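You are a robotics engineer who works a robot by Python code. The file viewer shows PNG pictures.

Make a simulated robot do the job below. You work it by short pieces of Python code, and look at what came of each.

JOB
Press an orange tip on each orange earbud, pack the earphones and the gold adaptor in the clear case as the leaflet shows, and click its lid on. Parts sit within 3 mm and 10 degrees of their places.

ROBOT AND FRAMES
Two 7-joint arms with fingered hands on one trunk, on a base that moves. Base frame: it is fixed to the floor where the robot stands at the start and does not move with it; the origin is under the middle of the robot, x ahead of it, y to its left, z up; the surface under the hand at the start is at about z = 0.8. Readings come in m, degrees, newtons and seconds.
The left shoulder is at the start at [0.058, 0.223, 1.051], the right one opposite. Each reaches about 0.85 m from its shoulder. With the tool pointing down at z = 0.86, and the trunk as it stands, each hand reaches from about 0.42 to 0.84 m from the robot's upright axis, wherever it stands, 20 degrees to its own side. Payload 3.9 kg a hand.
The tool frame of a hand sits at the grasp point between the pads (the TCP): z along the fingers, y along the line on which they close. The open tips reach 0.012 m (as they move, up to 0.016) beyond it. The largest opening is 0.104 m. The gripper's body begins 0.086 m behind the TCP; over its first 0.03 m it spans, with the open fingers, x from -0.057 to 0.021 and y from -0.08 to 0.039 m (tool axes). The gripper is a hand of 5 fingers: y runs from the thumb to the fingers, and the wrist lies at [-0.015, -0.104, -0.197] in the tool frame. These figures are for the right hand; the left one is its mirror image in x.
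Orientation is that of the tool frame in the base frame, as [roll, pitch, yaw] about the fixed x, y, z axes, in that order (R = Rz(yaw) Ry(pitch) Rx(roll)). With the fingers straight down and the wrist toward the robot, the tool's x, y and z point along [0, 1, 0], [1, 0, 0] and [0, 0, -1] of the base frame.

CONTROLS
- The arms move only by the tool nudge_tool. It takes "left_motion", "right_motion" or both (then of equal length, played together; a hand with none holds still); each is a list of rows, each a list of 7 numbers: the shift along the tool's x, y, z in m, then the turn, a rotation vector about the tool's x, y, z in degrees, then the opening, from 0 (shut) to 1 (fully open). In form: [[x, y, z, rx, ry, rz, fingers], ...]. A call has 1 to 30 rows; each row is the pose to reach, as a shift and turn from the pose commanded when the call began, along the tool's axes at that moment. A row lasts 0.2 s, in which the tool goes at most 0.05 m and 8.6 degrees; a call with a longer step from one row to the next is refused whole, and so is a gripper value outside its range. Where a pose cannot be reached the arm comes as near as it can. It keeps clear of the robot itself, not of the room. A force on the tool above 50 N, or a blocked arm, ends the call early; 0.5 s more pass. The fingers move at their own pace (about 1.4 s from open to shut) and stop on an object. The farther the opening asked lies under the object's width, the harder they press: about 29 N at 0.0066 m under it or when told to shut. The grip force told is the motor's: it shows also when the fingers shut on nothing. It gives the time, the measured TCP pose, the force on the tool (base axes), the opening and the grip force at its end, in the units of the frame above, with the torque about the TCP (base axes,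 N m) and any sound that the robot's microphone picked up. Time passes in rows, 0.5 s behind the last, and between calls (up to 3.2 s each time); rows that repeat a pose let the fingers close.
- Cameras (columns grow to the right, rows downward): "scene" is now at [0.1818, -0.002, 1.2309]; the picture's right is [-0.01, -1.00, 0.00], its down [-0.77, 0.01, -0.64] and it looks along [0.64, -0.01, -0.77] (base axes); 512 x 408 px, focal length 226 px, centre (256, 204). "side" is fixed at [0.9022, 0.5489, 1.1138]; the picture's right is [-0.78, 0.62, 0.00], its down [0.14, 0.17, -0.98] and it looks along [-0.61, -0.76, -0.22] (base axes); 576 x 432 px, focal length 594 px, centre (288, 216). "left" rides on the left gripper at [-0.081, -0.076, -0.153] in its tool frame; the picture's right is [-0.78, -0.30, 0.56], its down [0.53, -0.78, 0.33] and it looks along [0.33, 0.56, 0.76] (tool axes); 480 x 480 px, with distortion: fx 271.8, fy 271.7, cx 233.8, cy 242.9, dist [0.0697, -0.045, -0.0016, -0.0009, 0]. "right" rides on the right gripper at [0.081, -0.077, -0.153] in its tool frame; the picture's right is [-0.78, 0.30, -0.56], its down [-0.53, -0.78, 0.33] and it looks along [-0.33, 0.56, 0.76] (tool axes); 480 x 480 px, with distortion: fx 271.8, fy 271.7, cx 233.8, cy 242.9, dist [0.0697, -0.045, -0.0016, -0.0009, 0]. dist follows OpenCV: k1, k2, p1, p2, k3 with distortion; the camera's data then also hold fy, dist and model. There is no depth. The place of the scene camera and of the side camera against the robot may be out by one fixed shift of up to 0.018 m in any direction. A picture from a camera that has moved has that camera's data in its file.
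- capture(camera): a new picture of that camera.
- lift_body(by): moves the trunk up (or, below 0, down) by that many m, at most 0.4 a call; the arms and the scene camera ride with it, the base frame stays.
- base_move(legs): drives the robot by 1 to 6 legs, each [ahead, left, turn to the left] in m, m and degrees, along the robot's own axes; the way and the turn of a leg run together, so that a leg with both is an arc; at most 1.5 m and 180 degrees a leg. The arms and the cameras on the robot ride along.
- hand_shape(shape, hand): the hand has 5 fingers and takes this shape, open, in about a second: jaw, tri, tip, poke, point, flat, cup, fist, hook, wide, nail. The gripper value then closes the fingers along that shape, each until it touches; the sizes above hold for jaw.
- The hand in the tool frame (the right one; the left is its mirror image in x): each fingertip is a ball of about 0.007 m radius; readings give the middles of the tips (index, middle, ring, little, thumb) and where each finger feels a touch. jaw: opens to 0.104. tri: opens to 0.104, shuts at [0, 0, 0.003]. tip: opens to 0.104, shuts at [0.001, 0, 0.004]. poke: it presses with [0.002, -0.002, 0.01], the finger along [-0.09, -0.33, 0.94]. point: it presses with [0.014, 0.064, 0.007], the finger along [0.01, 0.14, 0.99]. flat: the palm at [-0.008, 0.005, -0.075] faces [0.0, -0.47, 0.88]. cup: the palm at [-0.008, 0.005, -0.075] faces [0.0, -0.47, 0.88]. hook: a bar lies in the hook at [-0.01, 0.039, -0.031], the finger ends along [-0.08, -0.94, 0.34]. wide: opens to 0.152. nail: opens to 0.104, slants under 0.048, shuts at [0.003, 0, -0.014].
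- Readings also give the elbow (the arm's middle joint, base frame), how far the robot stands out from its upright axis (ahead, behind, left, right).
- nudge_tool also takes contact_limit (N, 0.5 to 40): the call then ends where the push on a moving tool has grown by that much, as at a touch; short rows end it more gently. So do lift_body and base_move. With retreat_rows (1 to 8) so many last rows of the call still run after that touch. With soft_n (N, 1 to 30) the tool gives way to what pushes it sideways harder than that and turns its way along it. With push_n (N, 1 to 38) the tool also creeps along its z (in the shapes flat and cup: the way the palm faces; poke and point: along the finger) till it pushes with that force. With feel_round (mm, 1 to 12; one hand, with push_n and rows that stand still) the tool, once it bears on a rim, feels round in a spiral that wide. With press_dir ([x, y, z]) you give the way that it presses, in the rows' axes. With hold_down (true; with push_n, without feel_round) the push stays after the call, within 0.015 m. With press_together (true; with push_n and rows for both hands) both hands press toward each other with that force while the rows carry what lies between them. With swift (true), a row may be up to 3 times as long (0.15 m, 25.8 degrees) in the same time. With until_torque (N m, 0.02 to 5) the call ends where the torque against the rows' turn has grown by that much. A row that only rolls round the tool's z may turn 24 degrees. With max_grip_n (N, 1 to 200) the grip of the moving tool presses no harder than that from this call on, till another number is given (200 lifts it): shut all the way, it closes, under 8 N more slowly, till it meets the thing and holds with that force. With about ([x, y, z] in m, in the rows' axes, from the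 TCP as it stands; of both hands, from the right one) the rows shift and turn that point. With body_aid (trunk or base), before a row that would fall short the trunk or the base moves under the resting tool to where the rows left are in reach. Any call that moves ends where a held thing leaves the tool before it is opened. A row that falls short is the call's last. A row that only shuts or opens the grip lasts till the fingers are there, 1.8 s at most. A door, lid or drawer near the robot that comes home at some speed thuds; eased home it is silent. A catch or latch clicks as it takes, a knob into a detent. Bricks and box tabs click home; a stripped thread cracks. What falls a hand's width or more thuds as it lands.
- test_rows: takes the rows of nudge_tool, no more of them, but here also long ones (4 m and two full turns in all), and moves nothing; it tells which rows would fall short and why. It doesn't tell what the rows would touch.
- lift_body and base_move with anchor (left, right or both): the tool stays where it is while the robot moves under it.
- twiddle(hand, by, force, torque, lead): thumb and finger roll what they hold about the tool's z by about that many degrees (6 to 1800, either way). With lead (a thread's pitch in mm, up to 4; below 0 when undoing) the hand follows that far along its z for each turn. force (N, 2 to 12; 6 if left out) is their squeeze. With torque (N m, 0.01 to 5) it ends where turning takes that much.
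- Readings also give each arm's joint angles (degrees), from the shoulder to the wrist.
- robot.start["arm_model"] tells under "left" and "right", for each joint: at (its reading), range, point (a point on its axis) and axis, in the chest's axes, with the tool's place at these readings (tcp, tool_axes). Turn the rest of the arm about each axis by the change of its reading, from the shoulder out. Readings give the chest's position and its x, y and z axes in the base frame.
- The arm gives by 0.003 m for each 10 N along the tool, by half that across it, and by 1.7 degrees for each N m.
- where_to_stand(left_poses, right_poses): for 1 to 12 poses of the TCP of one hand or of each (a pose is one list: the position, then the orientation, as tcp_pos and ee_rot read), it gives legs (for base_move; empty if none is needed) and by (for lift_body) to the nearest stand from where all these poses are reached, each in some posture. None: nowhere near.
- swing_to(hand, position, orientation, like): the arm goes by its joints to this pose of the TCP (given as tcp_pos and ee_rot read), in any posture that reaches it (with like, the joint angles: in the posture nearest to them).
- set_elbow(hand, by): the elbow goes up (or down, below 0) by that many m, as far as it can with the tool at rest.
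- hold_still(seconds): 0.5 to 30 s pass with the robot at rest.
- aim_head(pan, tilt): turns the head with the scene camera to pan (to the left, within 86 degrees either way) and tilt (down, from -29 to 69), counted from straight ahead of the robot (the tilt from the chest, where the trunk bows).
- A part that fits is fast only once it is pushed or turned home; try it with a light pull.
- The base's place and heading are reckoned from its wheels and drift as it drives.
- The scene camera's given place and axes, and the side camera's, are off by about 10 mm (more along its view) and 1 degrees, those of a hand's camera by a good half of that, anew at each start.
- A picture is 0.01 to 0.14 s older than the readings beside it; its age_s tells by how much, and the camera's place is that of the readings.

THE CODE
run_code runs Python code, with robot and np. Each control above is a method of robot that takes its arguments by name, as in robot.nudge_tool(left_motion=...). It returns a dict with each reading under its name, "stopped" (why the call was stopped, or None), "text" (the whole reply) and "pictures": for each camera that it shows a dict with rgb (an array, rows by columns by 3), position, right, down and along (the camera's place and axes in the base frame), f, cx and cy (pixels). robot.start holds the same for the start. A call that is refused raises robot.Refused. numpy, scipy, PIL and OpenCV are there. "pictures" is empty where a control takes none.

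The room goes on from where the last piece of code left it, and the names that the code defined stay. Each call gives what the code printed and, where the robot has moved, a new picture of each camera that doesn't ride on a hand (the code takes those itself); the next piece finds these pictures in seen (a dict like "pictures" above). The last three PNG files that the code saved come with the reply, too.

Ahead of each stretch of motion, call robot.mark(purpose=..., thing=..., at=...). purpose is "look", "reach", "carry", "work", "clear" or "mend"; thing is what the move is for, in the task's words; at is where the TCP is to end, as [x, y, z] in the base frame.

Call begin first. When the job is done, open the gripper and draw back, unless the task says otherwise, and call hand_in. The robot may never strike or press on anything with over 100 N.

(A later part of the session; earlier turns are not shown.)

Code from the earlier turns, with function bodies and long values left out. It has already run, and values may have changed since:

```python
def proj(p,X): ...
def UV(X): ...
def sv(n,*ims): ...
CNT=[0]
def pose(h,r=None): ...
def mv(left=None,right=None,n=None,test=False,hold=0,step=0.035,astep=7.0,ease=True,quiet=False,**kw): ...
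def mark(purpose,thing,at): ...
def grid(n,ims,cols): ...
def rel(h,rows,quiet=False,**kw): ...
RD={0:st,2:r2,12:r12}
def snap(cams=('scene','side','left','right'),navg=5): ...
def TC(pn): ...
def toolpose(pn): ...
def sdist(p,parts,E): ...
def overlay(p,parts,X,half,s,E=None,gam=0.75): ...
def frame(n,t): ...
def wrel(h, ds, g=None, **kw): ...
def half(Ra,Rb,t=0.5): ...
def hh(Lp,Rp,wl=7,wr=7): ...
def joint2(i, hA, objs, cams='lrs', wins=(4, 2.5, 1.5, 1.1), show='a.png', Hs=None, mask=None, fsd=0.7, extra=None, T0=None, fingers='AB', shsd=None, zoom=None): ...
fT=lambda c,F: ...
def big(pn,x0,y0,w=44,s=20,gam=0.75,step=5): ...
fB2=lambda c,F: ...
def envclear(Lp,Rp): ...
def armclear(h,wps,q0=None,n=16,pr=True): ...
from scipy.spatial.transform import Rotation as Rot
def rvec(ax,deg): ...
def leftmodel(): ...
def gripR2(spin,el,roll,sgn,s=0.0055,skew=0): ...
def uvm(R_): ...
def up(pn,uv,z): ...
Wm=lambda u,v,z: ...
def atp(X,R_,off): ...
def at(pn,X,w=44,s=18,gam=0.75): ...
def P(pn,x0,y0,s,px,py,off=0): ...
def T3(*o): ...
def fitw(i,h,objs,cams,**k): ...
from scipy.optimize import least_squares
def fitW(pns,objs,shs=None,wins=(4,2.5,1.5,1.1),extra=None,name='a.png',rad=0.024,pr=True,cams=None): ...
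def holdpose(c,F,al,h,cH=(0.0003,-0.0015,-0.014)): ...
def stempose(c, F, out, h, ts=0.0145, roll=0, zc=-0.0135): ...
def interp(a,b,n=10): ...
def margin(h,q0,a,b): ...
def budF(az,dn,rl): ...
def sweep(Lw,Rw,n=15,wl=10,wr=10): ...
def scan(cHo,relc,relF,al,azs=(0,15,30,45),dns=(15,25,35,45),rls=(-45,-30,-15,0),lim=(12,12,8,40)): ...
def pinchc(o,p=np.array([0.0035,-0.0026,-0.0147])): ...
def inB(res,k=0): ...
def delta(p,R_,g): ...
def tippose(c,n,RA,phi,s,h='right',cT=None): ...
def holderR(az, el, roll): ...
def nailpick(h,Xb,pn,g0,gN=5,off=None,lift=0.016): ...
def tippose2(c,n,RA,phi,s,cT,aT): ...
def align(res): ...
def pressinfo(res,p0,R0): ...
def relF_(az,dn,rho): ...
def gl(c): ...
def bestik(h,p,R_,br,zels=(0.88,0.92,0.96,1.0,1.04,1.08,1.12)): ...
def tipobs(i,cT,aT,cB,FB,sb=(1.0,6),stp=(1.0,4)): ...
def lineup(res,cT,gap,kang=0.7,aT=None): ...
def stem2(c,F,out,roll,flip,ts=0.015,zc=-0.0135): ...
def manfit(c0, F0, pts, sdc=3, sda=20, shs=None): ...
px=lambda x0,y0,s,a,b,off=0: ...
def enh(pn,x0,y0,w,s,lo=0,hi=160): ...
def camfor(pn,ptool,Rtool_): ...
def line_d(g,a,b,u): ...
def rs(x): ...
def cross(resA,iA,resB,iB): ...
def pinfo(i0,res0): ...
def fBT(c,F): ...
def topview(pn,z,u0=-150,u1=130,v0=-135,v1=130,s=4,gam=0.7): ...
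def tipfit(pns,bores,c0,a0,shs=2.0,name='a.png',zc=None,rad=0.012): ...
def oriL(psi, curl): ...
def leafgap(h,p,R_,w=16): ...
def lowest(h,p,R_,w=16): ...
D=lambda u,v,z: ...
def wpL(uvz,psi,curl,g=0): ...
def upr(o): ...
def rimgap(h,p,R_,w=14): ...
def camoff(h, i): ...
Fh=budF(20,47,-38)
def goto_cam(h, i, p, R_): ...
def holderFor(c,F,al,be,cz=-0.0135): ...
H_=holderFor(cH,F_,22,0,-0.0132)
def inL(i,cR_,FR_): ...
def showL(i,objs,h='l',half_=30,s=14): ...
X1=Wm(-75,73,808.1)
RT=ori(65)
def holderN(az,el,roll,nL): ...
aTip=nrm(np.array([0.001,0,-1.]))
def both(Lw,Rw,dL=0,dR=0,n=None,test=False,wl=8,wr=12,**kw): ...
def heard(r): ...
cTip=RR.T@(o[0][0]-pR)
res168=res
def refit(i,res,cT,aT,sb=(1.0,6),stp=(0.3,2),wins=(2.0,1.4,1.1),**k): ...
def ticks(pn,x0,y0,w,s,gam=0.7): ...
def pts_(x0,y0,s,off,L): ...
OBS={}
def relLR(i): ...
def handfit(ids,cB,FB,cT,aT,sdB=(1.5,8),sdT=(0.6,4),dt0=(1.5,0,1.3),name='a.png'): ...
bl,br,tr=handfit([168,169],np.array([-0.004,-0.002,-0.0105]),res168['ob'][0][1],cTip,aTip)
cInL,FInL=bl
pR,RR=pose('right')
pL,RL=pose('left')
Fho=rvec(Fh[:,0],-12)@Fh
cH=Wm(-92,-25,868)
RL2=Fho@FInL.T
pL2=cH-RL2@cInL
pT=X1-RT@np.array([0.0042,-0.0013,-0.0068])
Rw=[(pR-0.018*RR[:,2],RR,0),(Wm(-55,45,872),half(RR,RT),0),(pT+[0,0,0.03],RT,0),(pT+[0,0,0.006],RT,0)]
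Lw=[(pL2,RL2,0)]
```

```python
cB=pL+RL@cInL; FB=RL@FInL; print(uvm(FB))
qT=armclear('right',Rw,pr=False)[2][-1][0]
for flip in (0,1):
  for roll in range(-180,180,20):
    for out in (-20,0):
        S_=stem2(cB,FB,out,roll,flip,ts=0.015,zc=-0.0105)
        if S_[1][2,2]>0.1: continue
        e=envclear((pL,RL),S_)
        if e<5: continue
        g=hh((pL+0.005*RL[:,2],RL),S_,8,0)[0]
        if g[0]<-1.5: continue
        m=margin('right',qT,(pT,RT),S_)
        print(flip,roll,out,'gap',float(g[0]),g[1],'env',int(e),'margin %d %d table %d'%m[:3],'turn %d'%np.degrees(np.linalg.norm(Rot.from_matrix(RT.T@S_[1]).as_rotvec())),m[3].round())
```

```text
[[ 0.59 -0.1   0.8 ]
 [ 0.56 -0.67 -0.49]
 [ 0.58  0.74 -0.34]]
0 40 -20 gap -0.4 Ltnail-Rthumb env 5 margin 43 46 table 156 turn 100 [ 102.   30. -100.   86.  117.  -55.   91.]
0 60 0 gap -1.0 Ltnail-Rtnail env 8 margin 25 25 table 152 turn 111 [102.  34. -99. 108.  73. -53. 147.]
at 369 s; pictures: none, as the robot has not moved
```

```python
cH=Wm(-91,-25,871); RL2=H_[1]; pL2=cH-RL2@cInL; Fho=RL2@FInL; print(uvm(Fho))
for roll in (-10,0,10):
  for out in (-12,-20,-28):
    S_=stem2(cH,Fho,out,roll,0,ts=0.015,zc=-0.0105)
    print(roll,out,hh((pL2+0.0052*RL2[:,2],RL2),S_,7,0)[:2],int(envclear((pL2,RL2),S_)))
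Lw=[(pL2,RL2,0)]; armclear('left',Lw); both(Lw,Rw,dL=4,test=True,wl=5,wr=6)
```

```text
[[ 0.68 -0.6   0.41]
 [ 0.5  -0.03 -0.87]
 [ 0.54  0.8   0.28]]
-10 -12 [(np.float64(0.1), 'Ltnail-Rindex'), (np.float64(0.8), 'Ltnail-Rinail')] -1
-10 -20 [(np.float64(-0.3), 'Ltnail-Rindex'), (np.float64(1.3), 'Ltnail-Rinail')] 6
-10 -28 [(np.float64(-0.8), 'Ltnail-Rindex'), (np.float64(1.2), 'Lthumb-Rindex')] 13
0 -12 [(np.float64(0.9), 'Ltnail-Rindex'), (np.float64(1.3), 'Ltnail-Rinail')] 4
0 -20 [(np.float64(0.5), 'Ltnail-Rindex'), (np.float64(1.4), 'Ltnail-Rthumb')] 11
0 -28 [(np.float64(0.0), 'Ltnail-Rindex'), (np.float64(0.9), 'Ltnail-Rthumb')] 18
10 -12 [(np.float64(1.1), 'Ltnail-Rtnail'), (np.float64(1.4), 'Ltnail-Rthumb')] 8
10 -20 [(np.float64(0.9), 'Ltnail-Rthumb'), (np.float64(1.3), 'Ltnail-Rindex')] 16
10 -28 [(np.float64(0.4), 'Ltnail-Rthumb'), (np.float64(0.9), 'Ltnail-Rindex')] 24
left forearm-table min 60 (row 15) end 60 | margin min 40 end 40 | elbow z end 0.889 [ 57.  43. -58. 104. 109. -19. -23.]
13 hands [25, 30, 28, 23, 16, 15, 17, 25, 34, 38, 44, 43, 44] Lindex-Rindex
env [27, 27, 27, 27, 31, 37, 43, 45, 39, 32, 25, 18, 6]
every row is in reach
at 369 s; pictures: scene, side
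```

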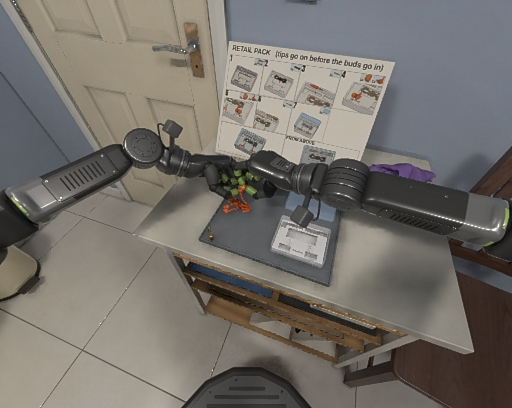

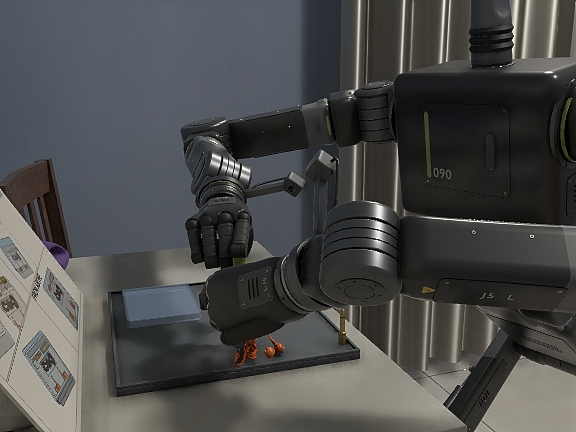

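```python
mark('mend','orange tip 1',pT)
r=both(Lw,Rw,dL=4,max_grip_n=5); print(r['left_touch'],r['right_touch'])
r=wrel('right',[D(0,0,-3.5),D(0,0,-5.5),D(0,0,-7.5),D(0,0,-9)],0,contact_limit=1.8)
r=rel('right',[[0,0,0,0,0,0,0.15]]*2); print(r['left_touch'],r['left_grip_width'])
snap(navg=6); i=CNT[0]
sv('b.png',ticks('l%d'%i,212,252,50,14),big('r%d'%i,205,265,60,12,gam=0.6))
```

```text
stopped: None | clock 372.6 | {'left_touch': [[-0.0035, 0.0035, -0.0115], None, None, None, [-0.0034, -0.0064, -0.0099]], 'right_touch': [[0.0037, 0.0054, -0.0101], None, None, None, [0.0055, -0.0052, -0.0099]], "left joints allow a turn about the tool's z of": [160.0, 0.0], "right joints allow a turn about the tool's z of": [140.0, -70.0], 'stops so far': 1}
left uvz [-87.394 -18.806 864.9  ] rot [133.8, 24.7, 28.8] F [0.1, 0.0, 0.1] T [-0.01, 0.03, -0.03] w 0.0051 gf 5.2 idx [-0.0045, 0.0088, -0.0132] th [-0.0034, -0.0111, -0.015] q [56.0, 43.4, -57.0, 103.9, 108.5, -19.1, -23.1]
right uvz [-75.405  77.339 805.5  ] rot [179.9, -0.2, 134.3] F [-0.7, -0.6, 0.0] T [0.01, 0.03, 0.02] w 0.0072 gf 5.5 idx [0.0042, 0.0096, -0.0138] th [0.0023, -0.012, -0.0155] q [103.6, 26.2, -105.2, 82.3, 85.9, -41.1, 15.9]
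[[-0.0035, 0.0035, -0.0115], None, None, None, [-0.0034, -0.0064, -0.0099]] [[0.0037, 0.0054, -0.0101], None, None, None, [0.0055, -0.0052, -0.0099]]
stopped: stopped in row 4 (right hand): the force on the tool changed by as much as was asked; the commanded pose now lies on the row's line, as far along as the tool got | clock 373.8 | {'left_touch': [[-0.0033, 0.0036, -0.0109], None, None, None, [-0.0035, -0.0068, -0.0099]], 'right_touch': [[0.0037, 0.0047, -0.01], None, None, None, [0.0049, -0.0064, -0.0096]], "right joints allow a turn about the tool's z of": [140.0, -70.0], 'stops so far': 1, 'stopped in row 4 (right hand)': "the force on the tool changed by as much as was asked; the commanded pose now lies on the row's line, as far along as the tool got"}
right uvz [-75.195  77.632 801.6  ] rot [179.9, -0.1, 134.3] F [0.6, 1.0, 1.7] T [0.02, 0.02, 0.02] w 0.0072 gf 4.9 idx [0.0025, 0.0106, -0.0141] th [0.0014, -0.0109, -0.016] q [103.0, 26.1, -105.2, 82.1, 85.4, -40.7, 16.0]
stopped: None | clock 375.0 | {'left_mean force': [-0.2, 0.11, 0.22], 'left_touch': [[-0.0022, 0.0043, -0.0116], None, None, None, [-0.0029, -0.007, -0.01]], 'right_mean force': [0.01, 0.18, 0.36], "right joints allow a turn about the tool's z of": [140.0, -70.0], 'stops so far': 1}
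right uvz [-74.763  77.902 801.3  ] rot [179.9, -0.1, 134.3] F [0.2, 0.1, 1.3] T [0.03, 0.01, 0.0] w 0.015 gf 0.1 idx [0.0036, 0.0142, -0.0142] th [0.0016, -0.0145, -0.0154] q [103.0, 26.2, -105.2, 82.1, 85.4, -40.7, 16.0]
[[-0.0022, 0.0043, -0.0116], None, None, None, [-0.0029, -0.007, -0.01]] 0.0051
snap 170
at 375 s; pictures: scene, side, b.png
```

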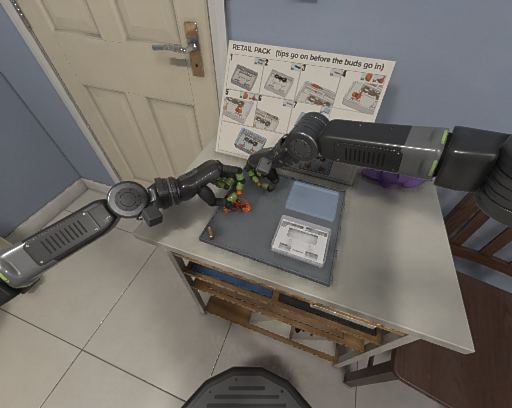

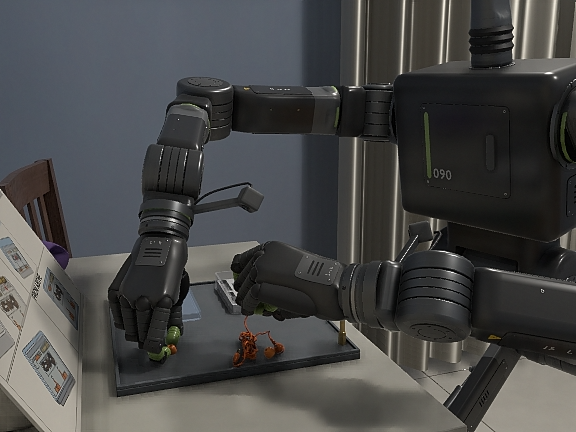

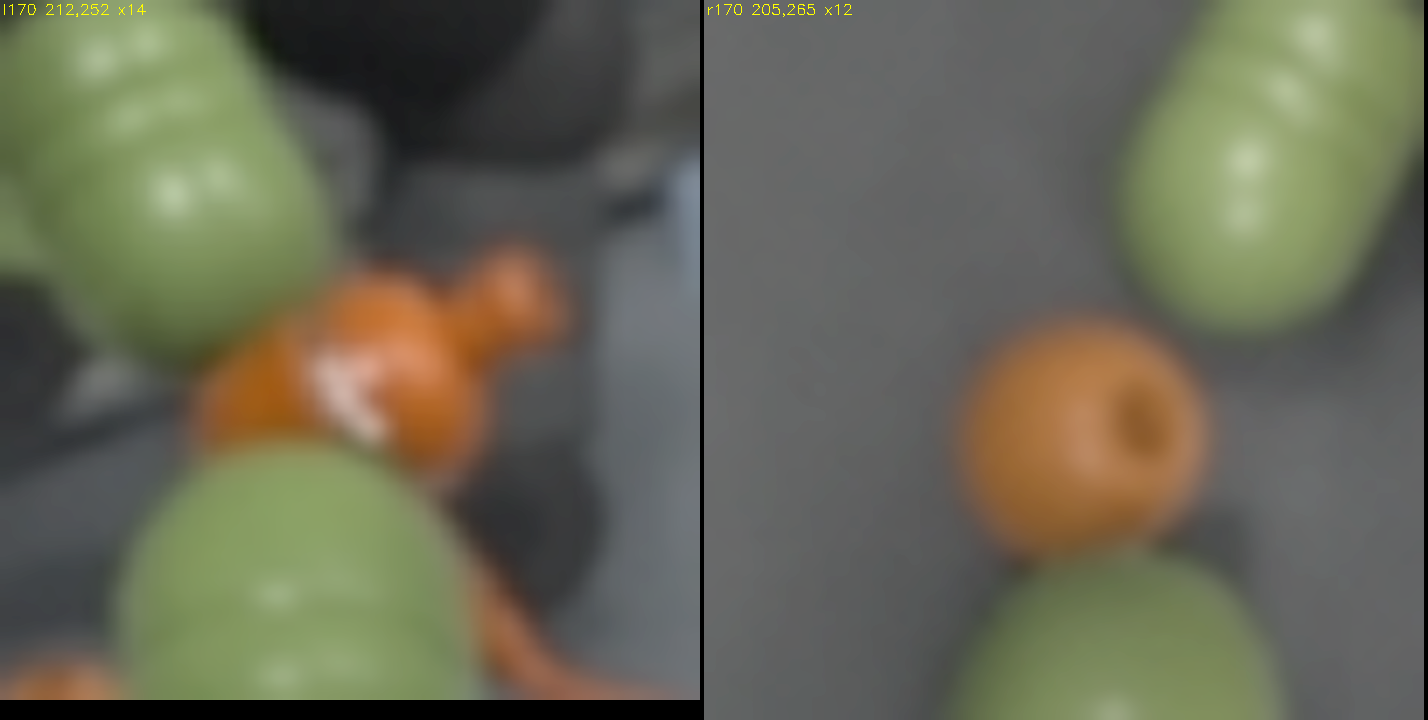

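```python
pR,RR=pose('right'); pL,RL=pose('left')
X1=toolpose('r170')[0]+toolpose('r170')[1]@np.array([0.0045,-0.0015,-0.0066]); print(UV(X1)*1000)
cB=pL+RL@cInL; FB=RL@FInL
S_=stem2(cB,FB,-18,6,0,ts=0.015,zc=-0.0105)
pPre=S_[0]+S_[1]@np.array([-0.003,0,-0.016])
Rw=[(pR+[0,0,0.022],RR,0.14),(Wm(-66,38,862),half(RR,S_[1],0.6),0.12),(pPre+S_[1]@np.array([-0.004,0,-0.012]),S_[1],0.11),(pPre,S_[1],0.11)]
armclear('right',Rw); sweep(None,Rw,20,5,11)
mark('mend','right earbud',S_[0])
```

```text
[-74.921  71.946 807.682]
right forearm-table min 146 (row 15) end 146 | margin min 42 end 46 | elbow z end 1.036 [ 97.  36. -96.  89. 118. -43.  44.]
hands [46, 48, 51, 54, 58, 59, 59, 55, 51, 48, 45, 41, 36, 31, 27, 24, 22, 20, 18, 12] Linail-Rindex
env [12, 23, np.float64(23.407510061139806), np.float64(22.570956243711276), np.float64(21.91150136765482), np.float64(21.504239047624747), np.float64(21.419217586567367), np.float64(21.717558557315304), np.float64(22.447580881199166), np.float64(23.641218257874158), np.float64(25.311010480419284), np.float64(28.43367012600903), np.float64(34.633997794322276), 37, 37, 33, 29, 25, 22, 18]
at 375 s; pictures: none, as the robot has not moved
```

```python
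r=mv(None,Rw); heard(r); print(r['left_touch'],r['left_grip_width'])
snap(navg=8); i=CNT[0]
res=joint2(i,'left',[[fB2,cInL,FInL,1.2,8]],cams='lr')
cb,Fb=inB(res,0); print('stem15 in R',(cb+0.015*Fb[:,1])*1000)
sv('b.png',ticks('l%d'%i,215,255,56,15),ticks('r%d'%i,180,275,56,15))
```

```text
stopped: None | clock 378.2 | {'left_touch': [[-0.0037, 0.004, -0.0099], None, None, None, [-0.0021, -0.0074, -0.011]], "right joints allow a turn about the tool's z of": [110.0, -110.0], 'stops so far': 1}
right uvz [-78.821 -21.125 856.4  ] rot [-145.9, -46.7, 85.1] F [0.6, -0.2, 0.0] T [-0.01, 0.02, 0.04] w 0.0119 gf 0.1 idx [0.0032, 0.0137, -0.013] th [0.0024, -0.0132, -0.0146] q [96.2, 36.2, -94.7, 89.6, 116.3, -43.7, 45.8]
[[-0.0037, 0.004, -0.0099], None, None, None, [-0.0021, -0.0074, -0.011]] 0.0051
snap 171
dt [ 0.12 -0.44 -0.2 ] A fingers [[-4.6, 8.8, -13.3], [-2.3, -12.7, -14.2]] B fingers [[2.2, 13.8, -13.5], [1.9, -13.9, -14.5]] shifts [ 0.  -0.1 -0.3 -0.2]
  in left [-3.4 -2.7 -8.8] [-0.999  0.002  0.047] [ 0.04 -0.5   0.87] | in right [19.7  2.   1.5] [-0.086 -0.987 -0.134] [-0.95  0.04  0.32]
stem15 in R [5.493 2.561 6.347]
at 378 s; pictures: scene, side, a.png, b.png
```

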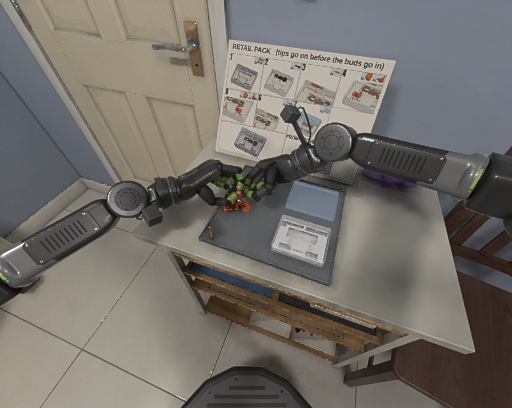

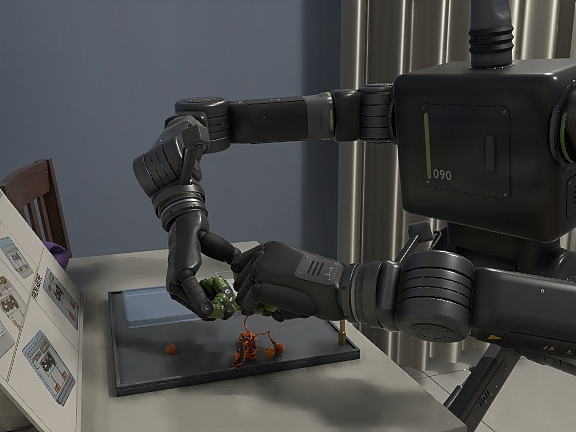

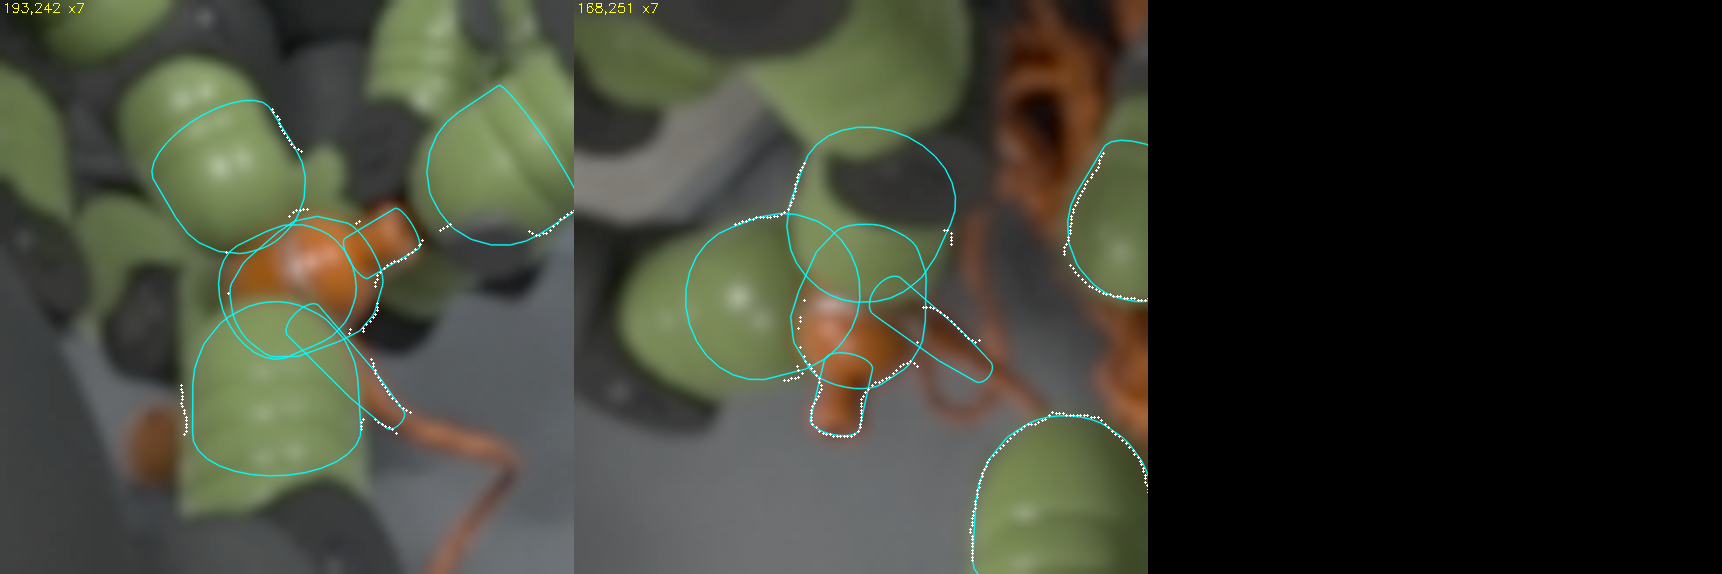

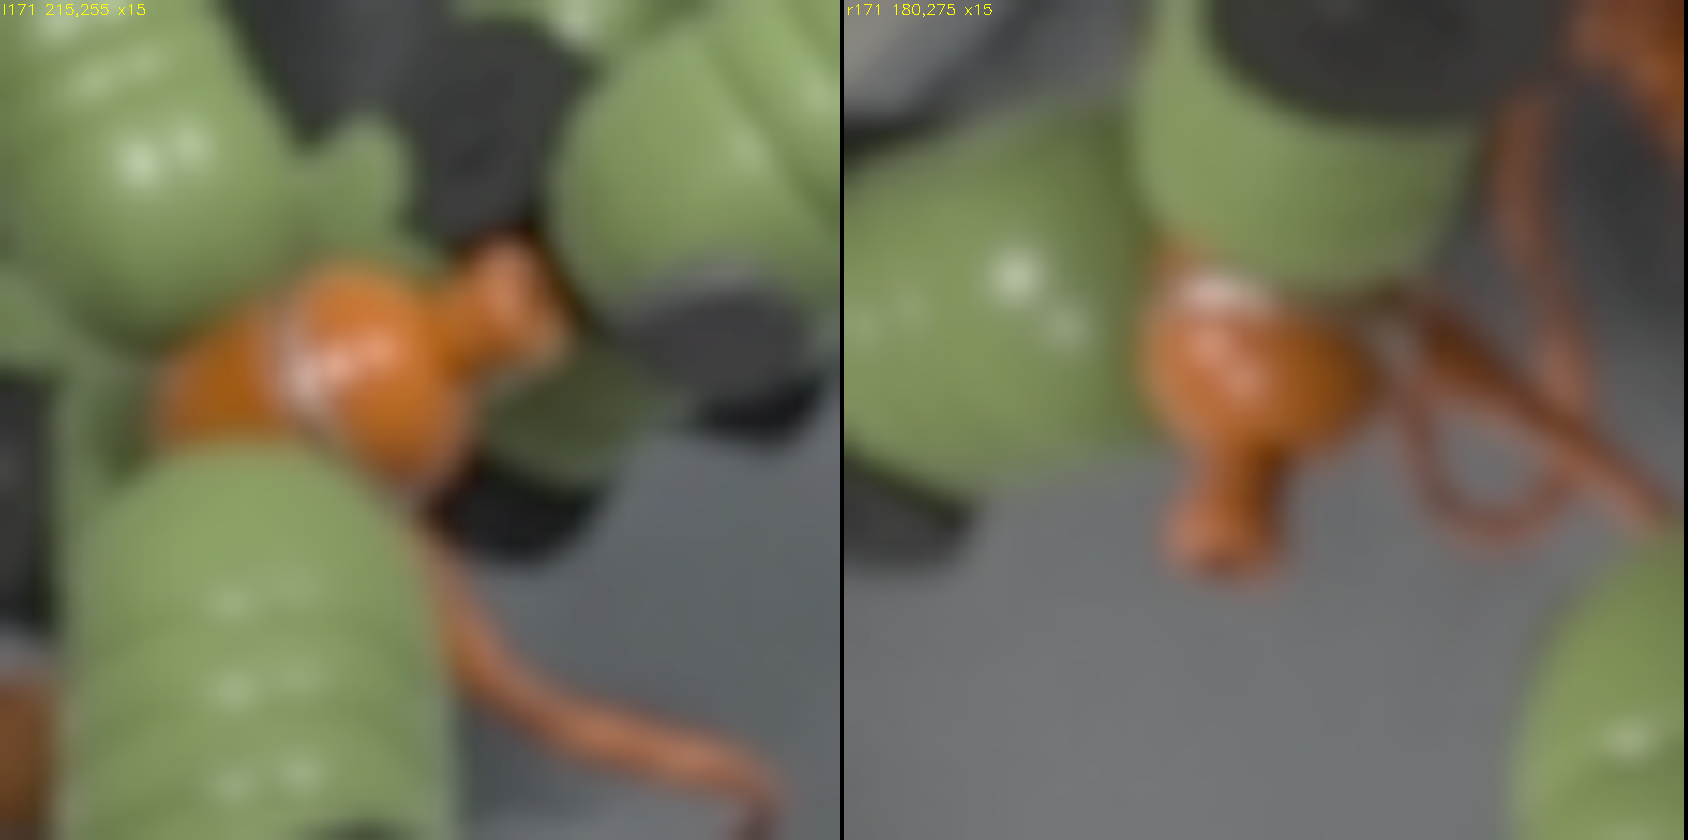

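```python
d=cb-np.array([0.0174,-0.0033,-0.0131]); print(d*1000)
r=rel('right',[[*(d*[0.5,0.9,0.3]),0,0,0,0.11],[*(d*[0.9,1,0.7]),0,0,0,0.11],[*d,0,0,0,0.11]],contact_limit=2.0); print(r['left_touch'],r.get('right_touch'))
snap(navg=8); i=CNT[0]
res=joint2(i,'left',[[fB2,*res['ob'][0],1.0,6]],cams='lr')
cb,Fb=inB(res,0); print('stem13 in R',(cb+0.0133*Fb[:,1])*1000)
sv('b.png',ticks('l%d'%i,215,255,56,15),ticks('r%d'%i,185,272,56,15))
```

```text
[ 2.278  5.278 14.603]
stopped: None | clock 379.4 | {'left_touch': [[-0.0037, 0.0033, -0.0099], None, None, None, [-0.0019, -0.0065, -0.0114]], "right joints allow a turn about the tool's z of": [110.0, -110.0], 'stops so far': 1}
right uvz [-90.25  -28.223 848.   ] rot [-145.9, -46.7, 85.1] F [0.7, -0.4, -0.3] T [-0.02, 0.01, -0.02] w 0.0119 gf 0.0 idx [0.0032, 0.0137, -0.013] th [0.0024, -0.0132, -0.0146] q [96.4, 34.5, -96.7, 89.5, 116.0, -41.4, 46.7]
[[-0.0037, 0.0033, -0.0099], None, None, None, [-0.0019, -0.0065, -0.0114]] None
snap 172
dt [-0.89 -0.64  0.33] A fingers [[-4.0, 8.5, -13.2], [-2.7, -12.7, -14.0]] B fingers [[2.9, 13.7, -13.2], [1.8, -13.9, -14.8]] shifts [-0.   0.  -0.2 -0.1]
  in left [-3.8 -2.3 -9.4] [-0.996 -0.036  0.076] [ 0.08 -0.45  0.89] | in right [ 17.5  -3.6 -13.5] [-0.123 -0.987 -0.102] [-0.96  0.09  0.28]
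stem13 in R [ 4.752 -2.438 -9.764]
at 379 s; pictures: scene, side, a.png, b.png
```

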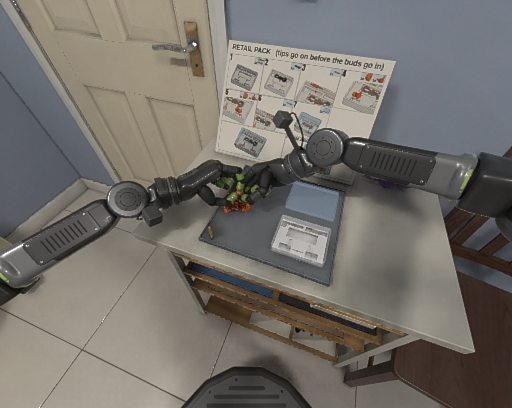

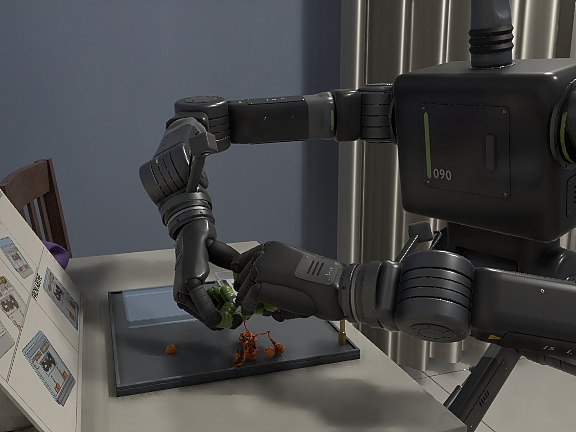

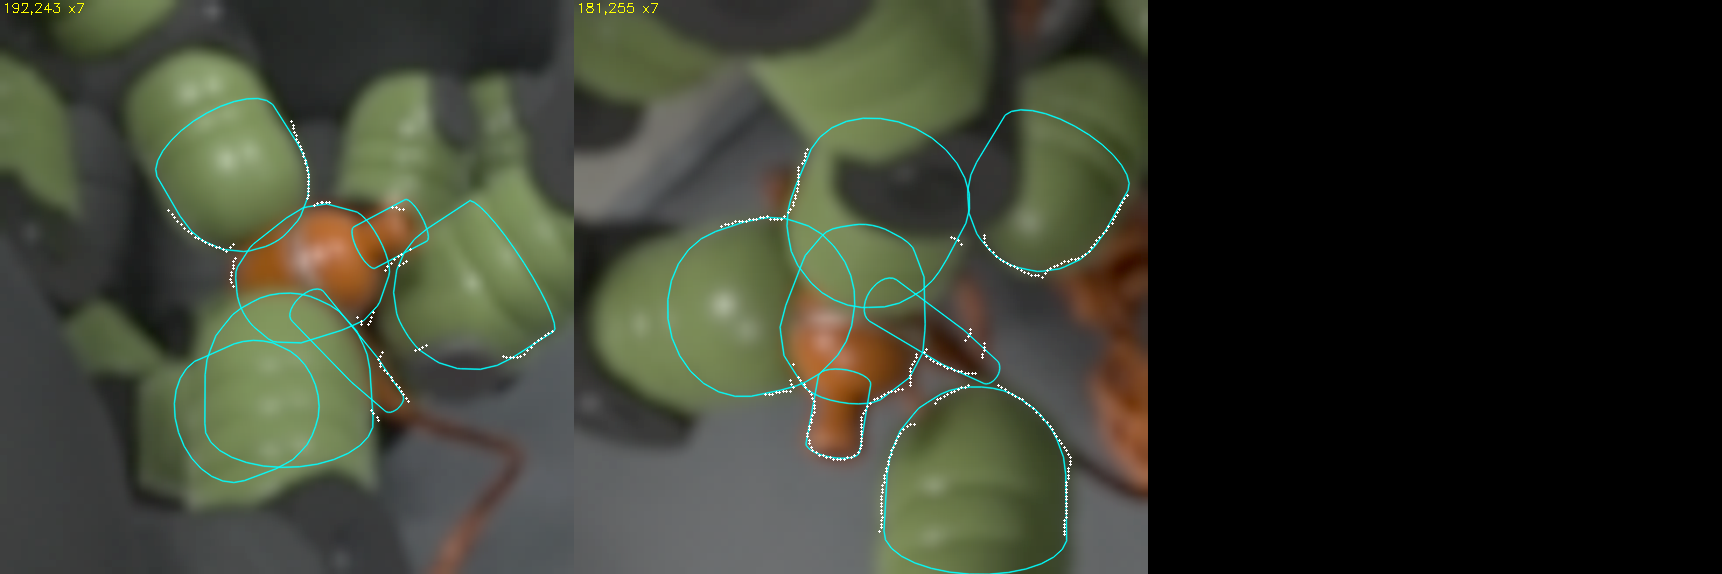

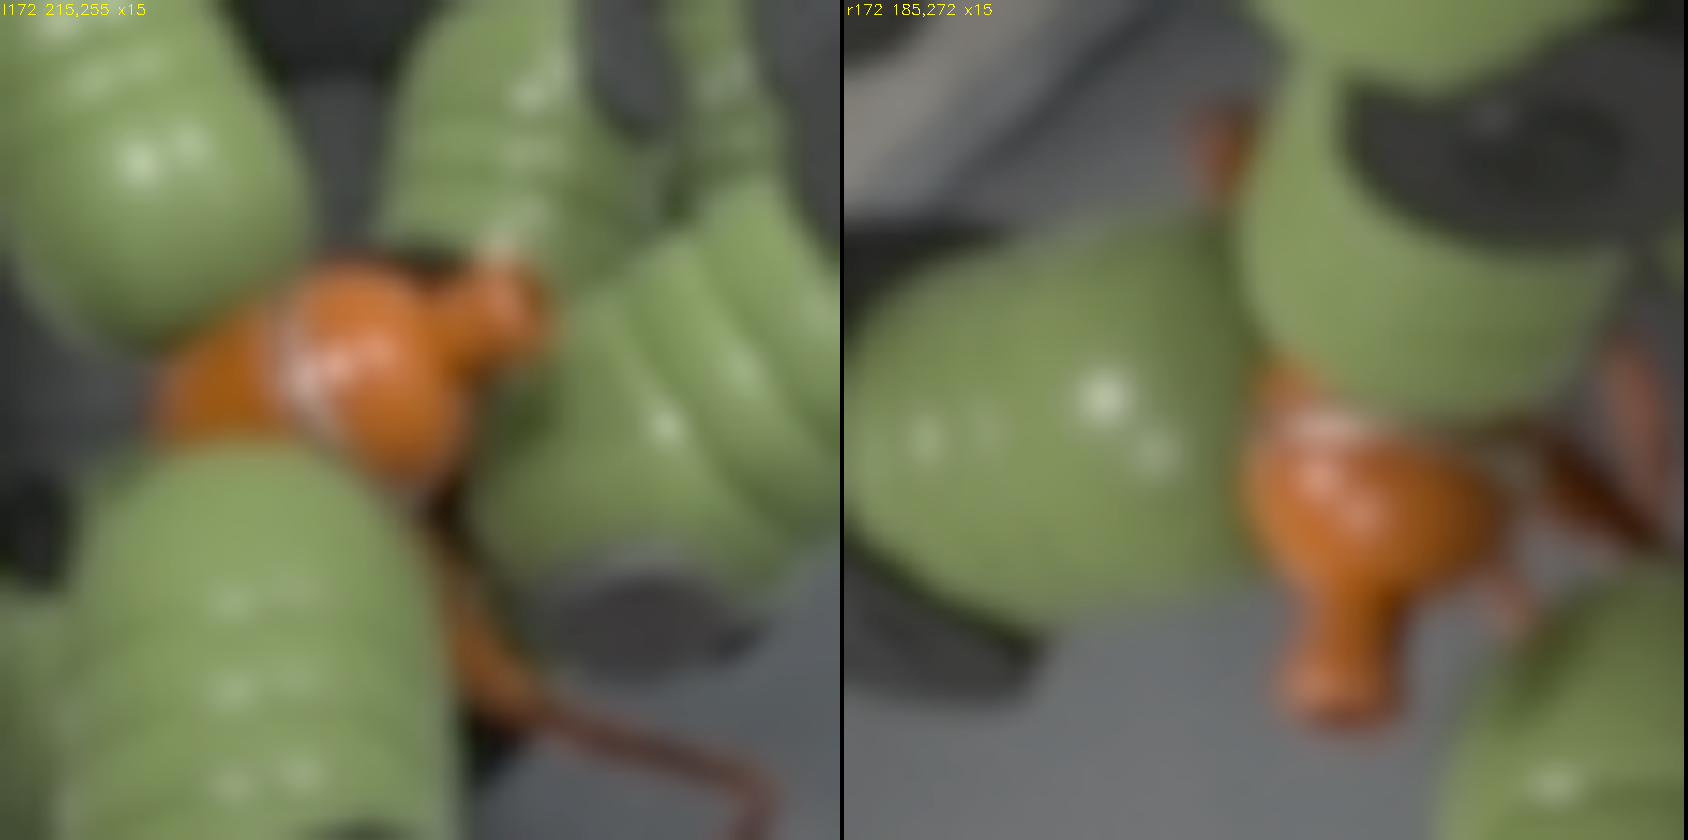

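```python
r=rel('right',[[0]*7]*2,max_grip_n=7); print(r['left_touch'],r.get('right_touch'),r['left_grip_width'],r['left_wrist_force'])
snap(navg=8); i=CNT[0]
res=joint2(i,'left',[[fB2,*res['ob'][0],1.0,8]],cams='lr')
cb,Fb=inB(res,0); print('stem13 in R',(cb+0.0133*Fb[:,1])*1000)
sv('b.png',ticks('l%d'%i,215,255,56,15),ticks('r%d'%i,185,272,56,15))
```

```text
stopped: None | clock 380.7 | {'left_mean force': [0.17, 0.31, -0.19], 'left_touch': [[-0.0037, 0.0036, -0.0114], None, None, None, [-0.0021, -0.0063, -0.0097]], 'right_mean force': [-0.04, -0.26, -0.04], 'right_touch': [[0.0036, -0.0012, -0.0089], None, None, None, [0.0037, -0.0046, -0.0088]], "right joints allow a turn about the tool's z of": [110.0, -110.0], 'stops so far': 1}
right uvz [-90.308 -28.352 848.   ] rot [-146.1, -46.8, 85.3] F [-0.6, -0.7, 1.4] T [0.01, 0.0, 0.03] w 0.0 gf 6.9 idx [0.0037, 0.0044, -0.0138] th [0.0029, -0.0096, -0.0153] q [96.4, 34.5, -96.7, 89.6, 115.9, -41.4, 46.7]
[[-0.0037, 0.0036, -0.0114], None, None, None, [-0.0021, -0.0063, -0.0097]] [[0.0036, -0.0012, -0.0089], None, None, None, [0.0037, -0.0046, -0.0088]] 0.0051 [0.0, -0.3, -0.6]
snap 173
dt [-1.28  1.61 -0.7 ] A fingers [[-4.0, 8.3, -13.4], [-3.0, -12.3, -15.7]] B fingers [[3.9, 4.8, -13.8], [2.5, -9.2, -15.9]] shifts [-0.1  0.  -0.1  0.1]
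  in left [-3.7 -1.5 -9.7] [-0.995  0.026  0.099] [ 0.07 -0.57  0.82] | in right [ 16.3  -3.  -12. ] [-0.134 -0.977 -0.166] [-0.91  0.06  0.4 ]
stem13 in R [ 4.153 -2.243 -6.623]
at 381 s; pictures: scene, side, a.png, b.png
```

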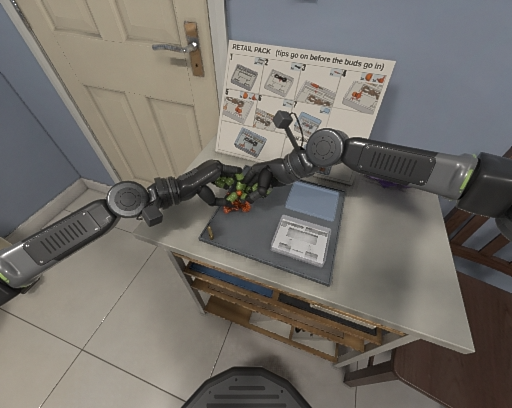

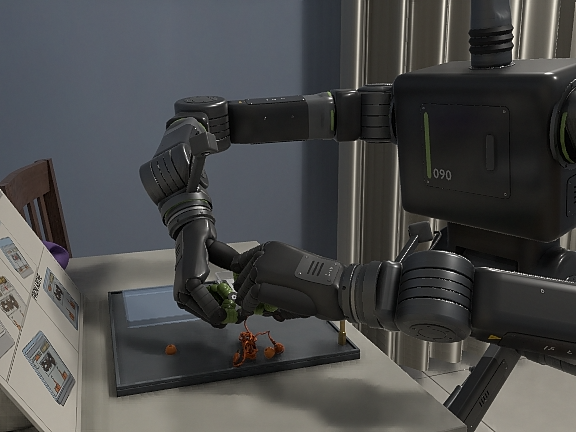

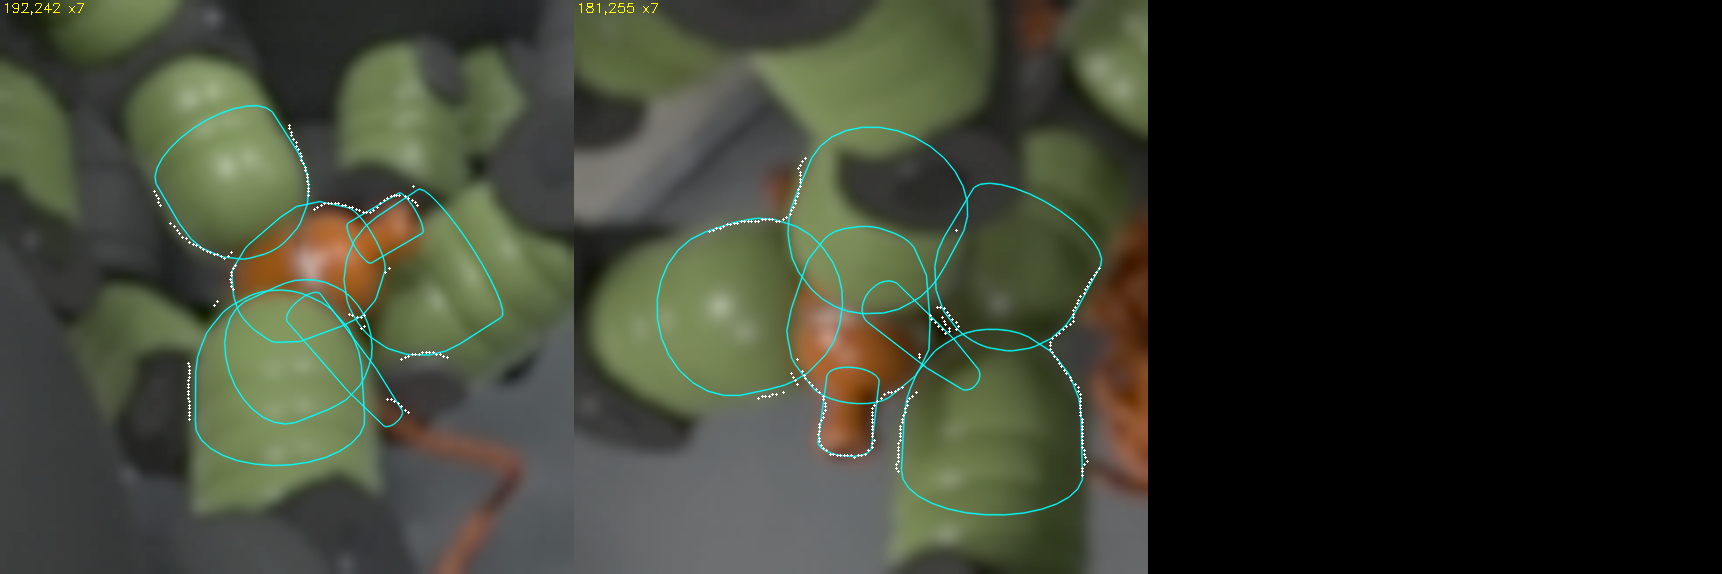

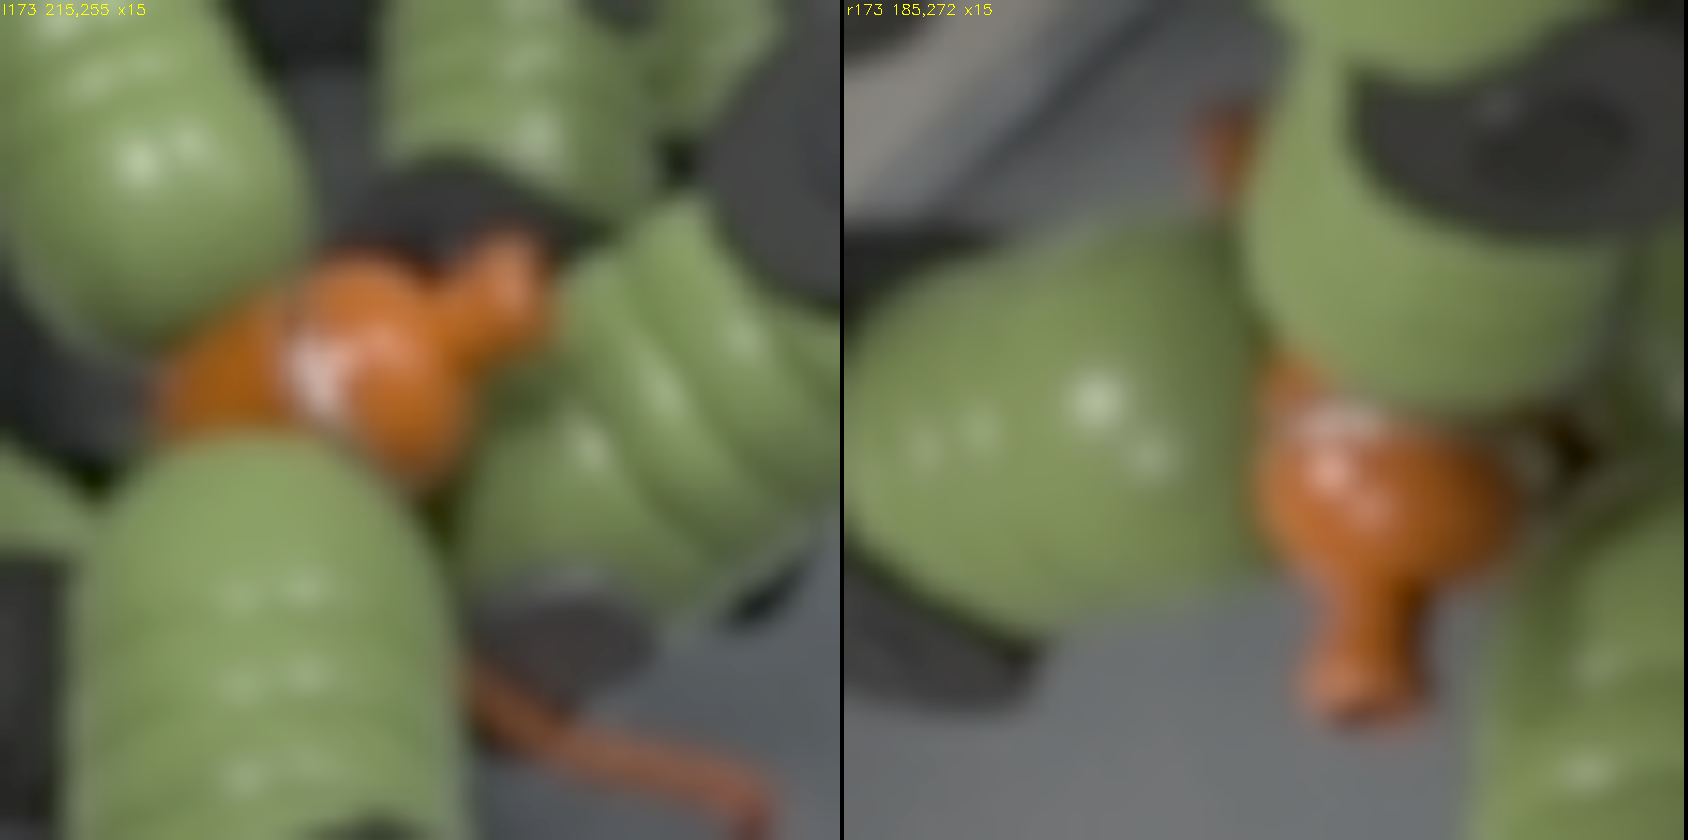

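```python
r=rel('left',[[0,0,0,0,0,0,0.135]]*2); print(r.get('left_touch'),r.get('right_touch'))
snap(navg=8); i=CNT[0]
res=joint2(i,'left',[[fB2,*res['ob'][0],1.2,8]],cams='lr')
cb,Fb=inB(res,0); print('stem13 in R',(cb+0.0133*Fb[:,1])*1000)
sv('b.png',ticks('l%d'%i,215,255,56,15),ticks('r%d'%i,185,272,56,15))
I3=np.eye(3)
for adv in (0,4,5,6):
    print(adv,hh((np.array([-0.0007,-0.0005,adv/1000]),I3),(res['t'],res['R']),7,0))
```

```text
stopped: None | clock 382.2 | {'left_mean force': [-0.1, 0.14, -0.2], 'right_mean force': [0.15, -0.25, 0.19], 'right_touch': [[0.004, -0.0004, -0.0091], None, None, None, [0.0042, -0.004, -0.0088]], "left joints allow a turn about the tool's z of": [160.0, 0.0], 'stops so far': 1}
left uvz [-87.078 -18.793 864.8  ] rot [133.8, 24.7, 29.1] F [0.6, 0.8, -0.8] T [0.01, 0.02, 0.0] w 0.0134 gf 0.0 idx [-0.0033, 0.0143, -0.0131] th [-0.0022, -0.0148, -0.0151] q [56.1, 43.4, -57.1, 103.9, 108.5, -19.2, -22.9]
None [[0.004, -0.0004, -0.0091], None, None, None, [0.0042, -0.004, -0.0088]]
snap 174
dt [-0.85  1.01 -0.3 ] A fingers [[-3.2, 14.0, -12.9], [-3.0, -14.9, -14.9]] B fingers [[3.8, 4.8, -13.8], [2.3, -9.0, -15.9]] shifts [-0.2 -0.  -0.2  0.1]
  in left [-3.5 -2.1 -9.8] [-0.989  0.048  0.141] [ 0.09 -0.53  0.84] | in right [ 17.   -3.5 -12.2] [-0.17  -0.966 -0.195] [-0.93  0.09  0.36]
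stem13 in R [ 4.648 -2.321 -7.379]
0 [(np.float64(5.6), 'Linail-Rthumb'), (np.float64(5.8), 'Ltnail-Rthumb'), (np.float64(5.9), 'Ltnail-Rtnail')]
4 [(np.float64(1.9), 'Ltnail-Rtnail'), (np.float64(2.5), 'Linail-Rthumb'), (np.float64(2.5), 'Ltnail-Rthumb')]
5 [(np.float64(0.9), 'Ltnail-Rtnail'), (np.float64(1.7), 'Ltnail-Rinail'), (np.float64(1.8), 'Linail-Rthumb')]
6 [(np.float64(0.0), 'Ltnail-Rtnail'), (np.float64(0.9), 'Ltnail-Rinail'), (np.float64(1.1), 'Linail-Rthumb')]
at 382 s; pictures: scene, side, a.png, b.png
```

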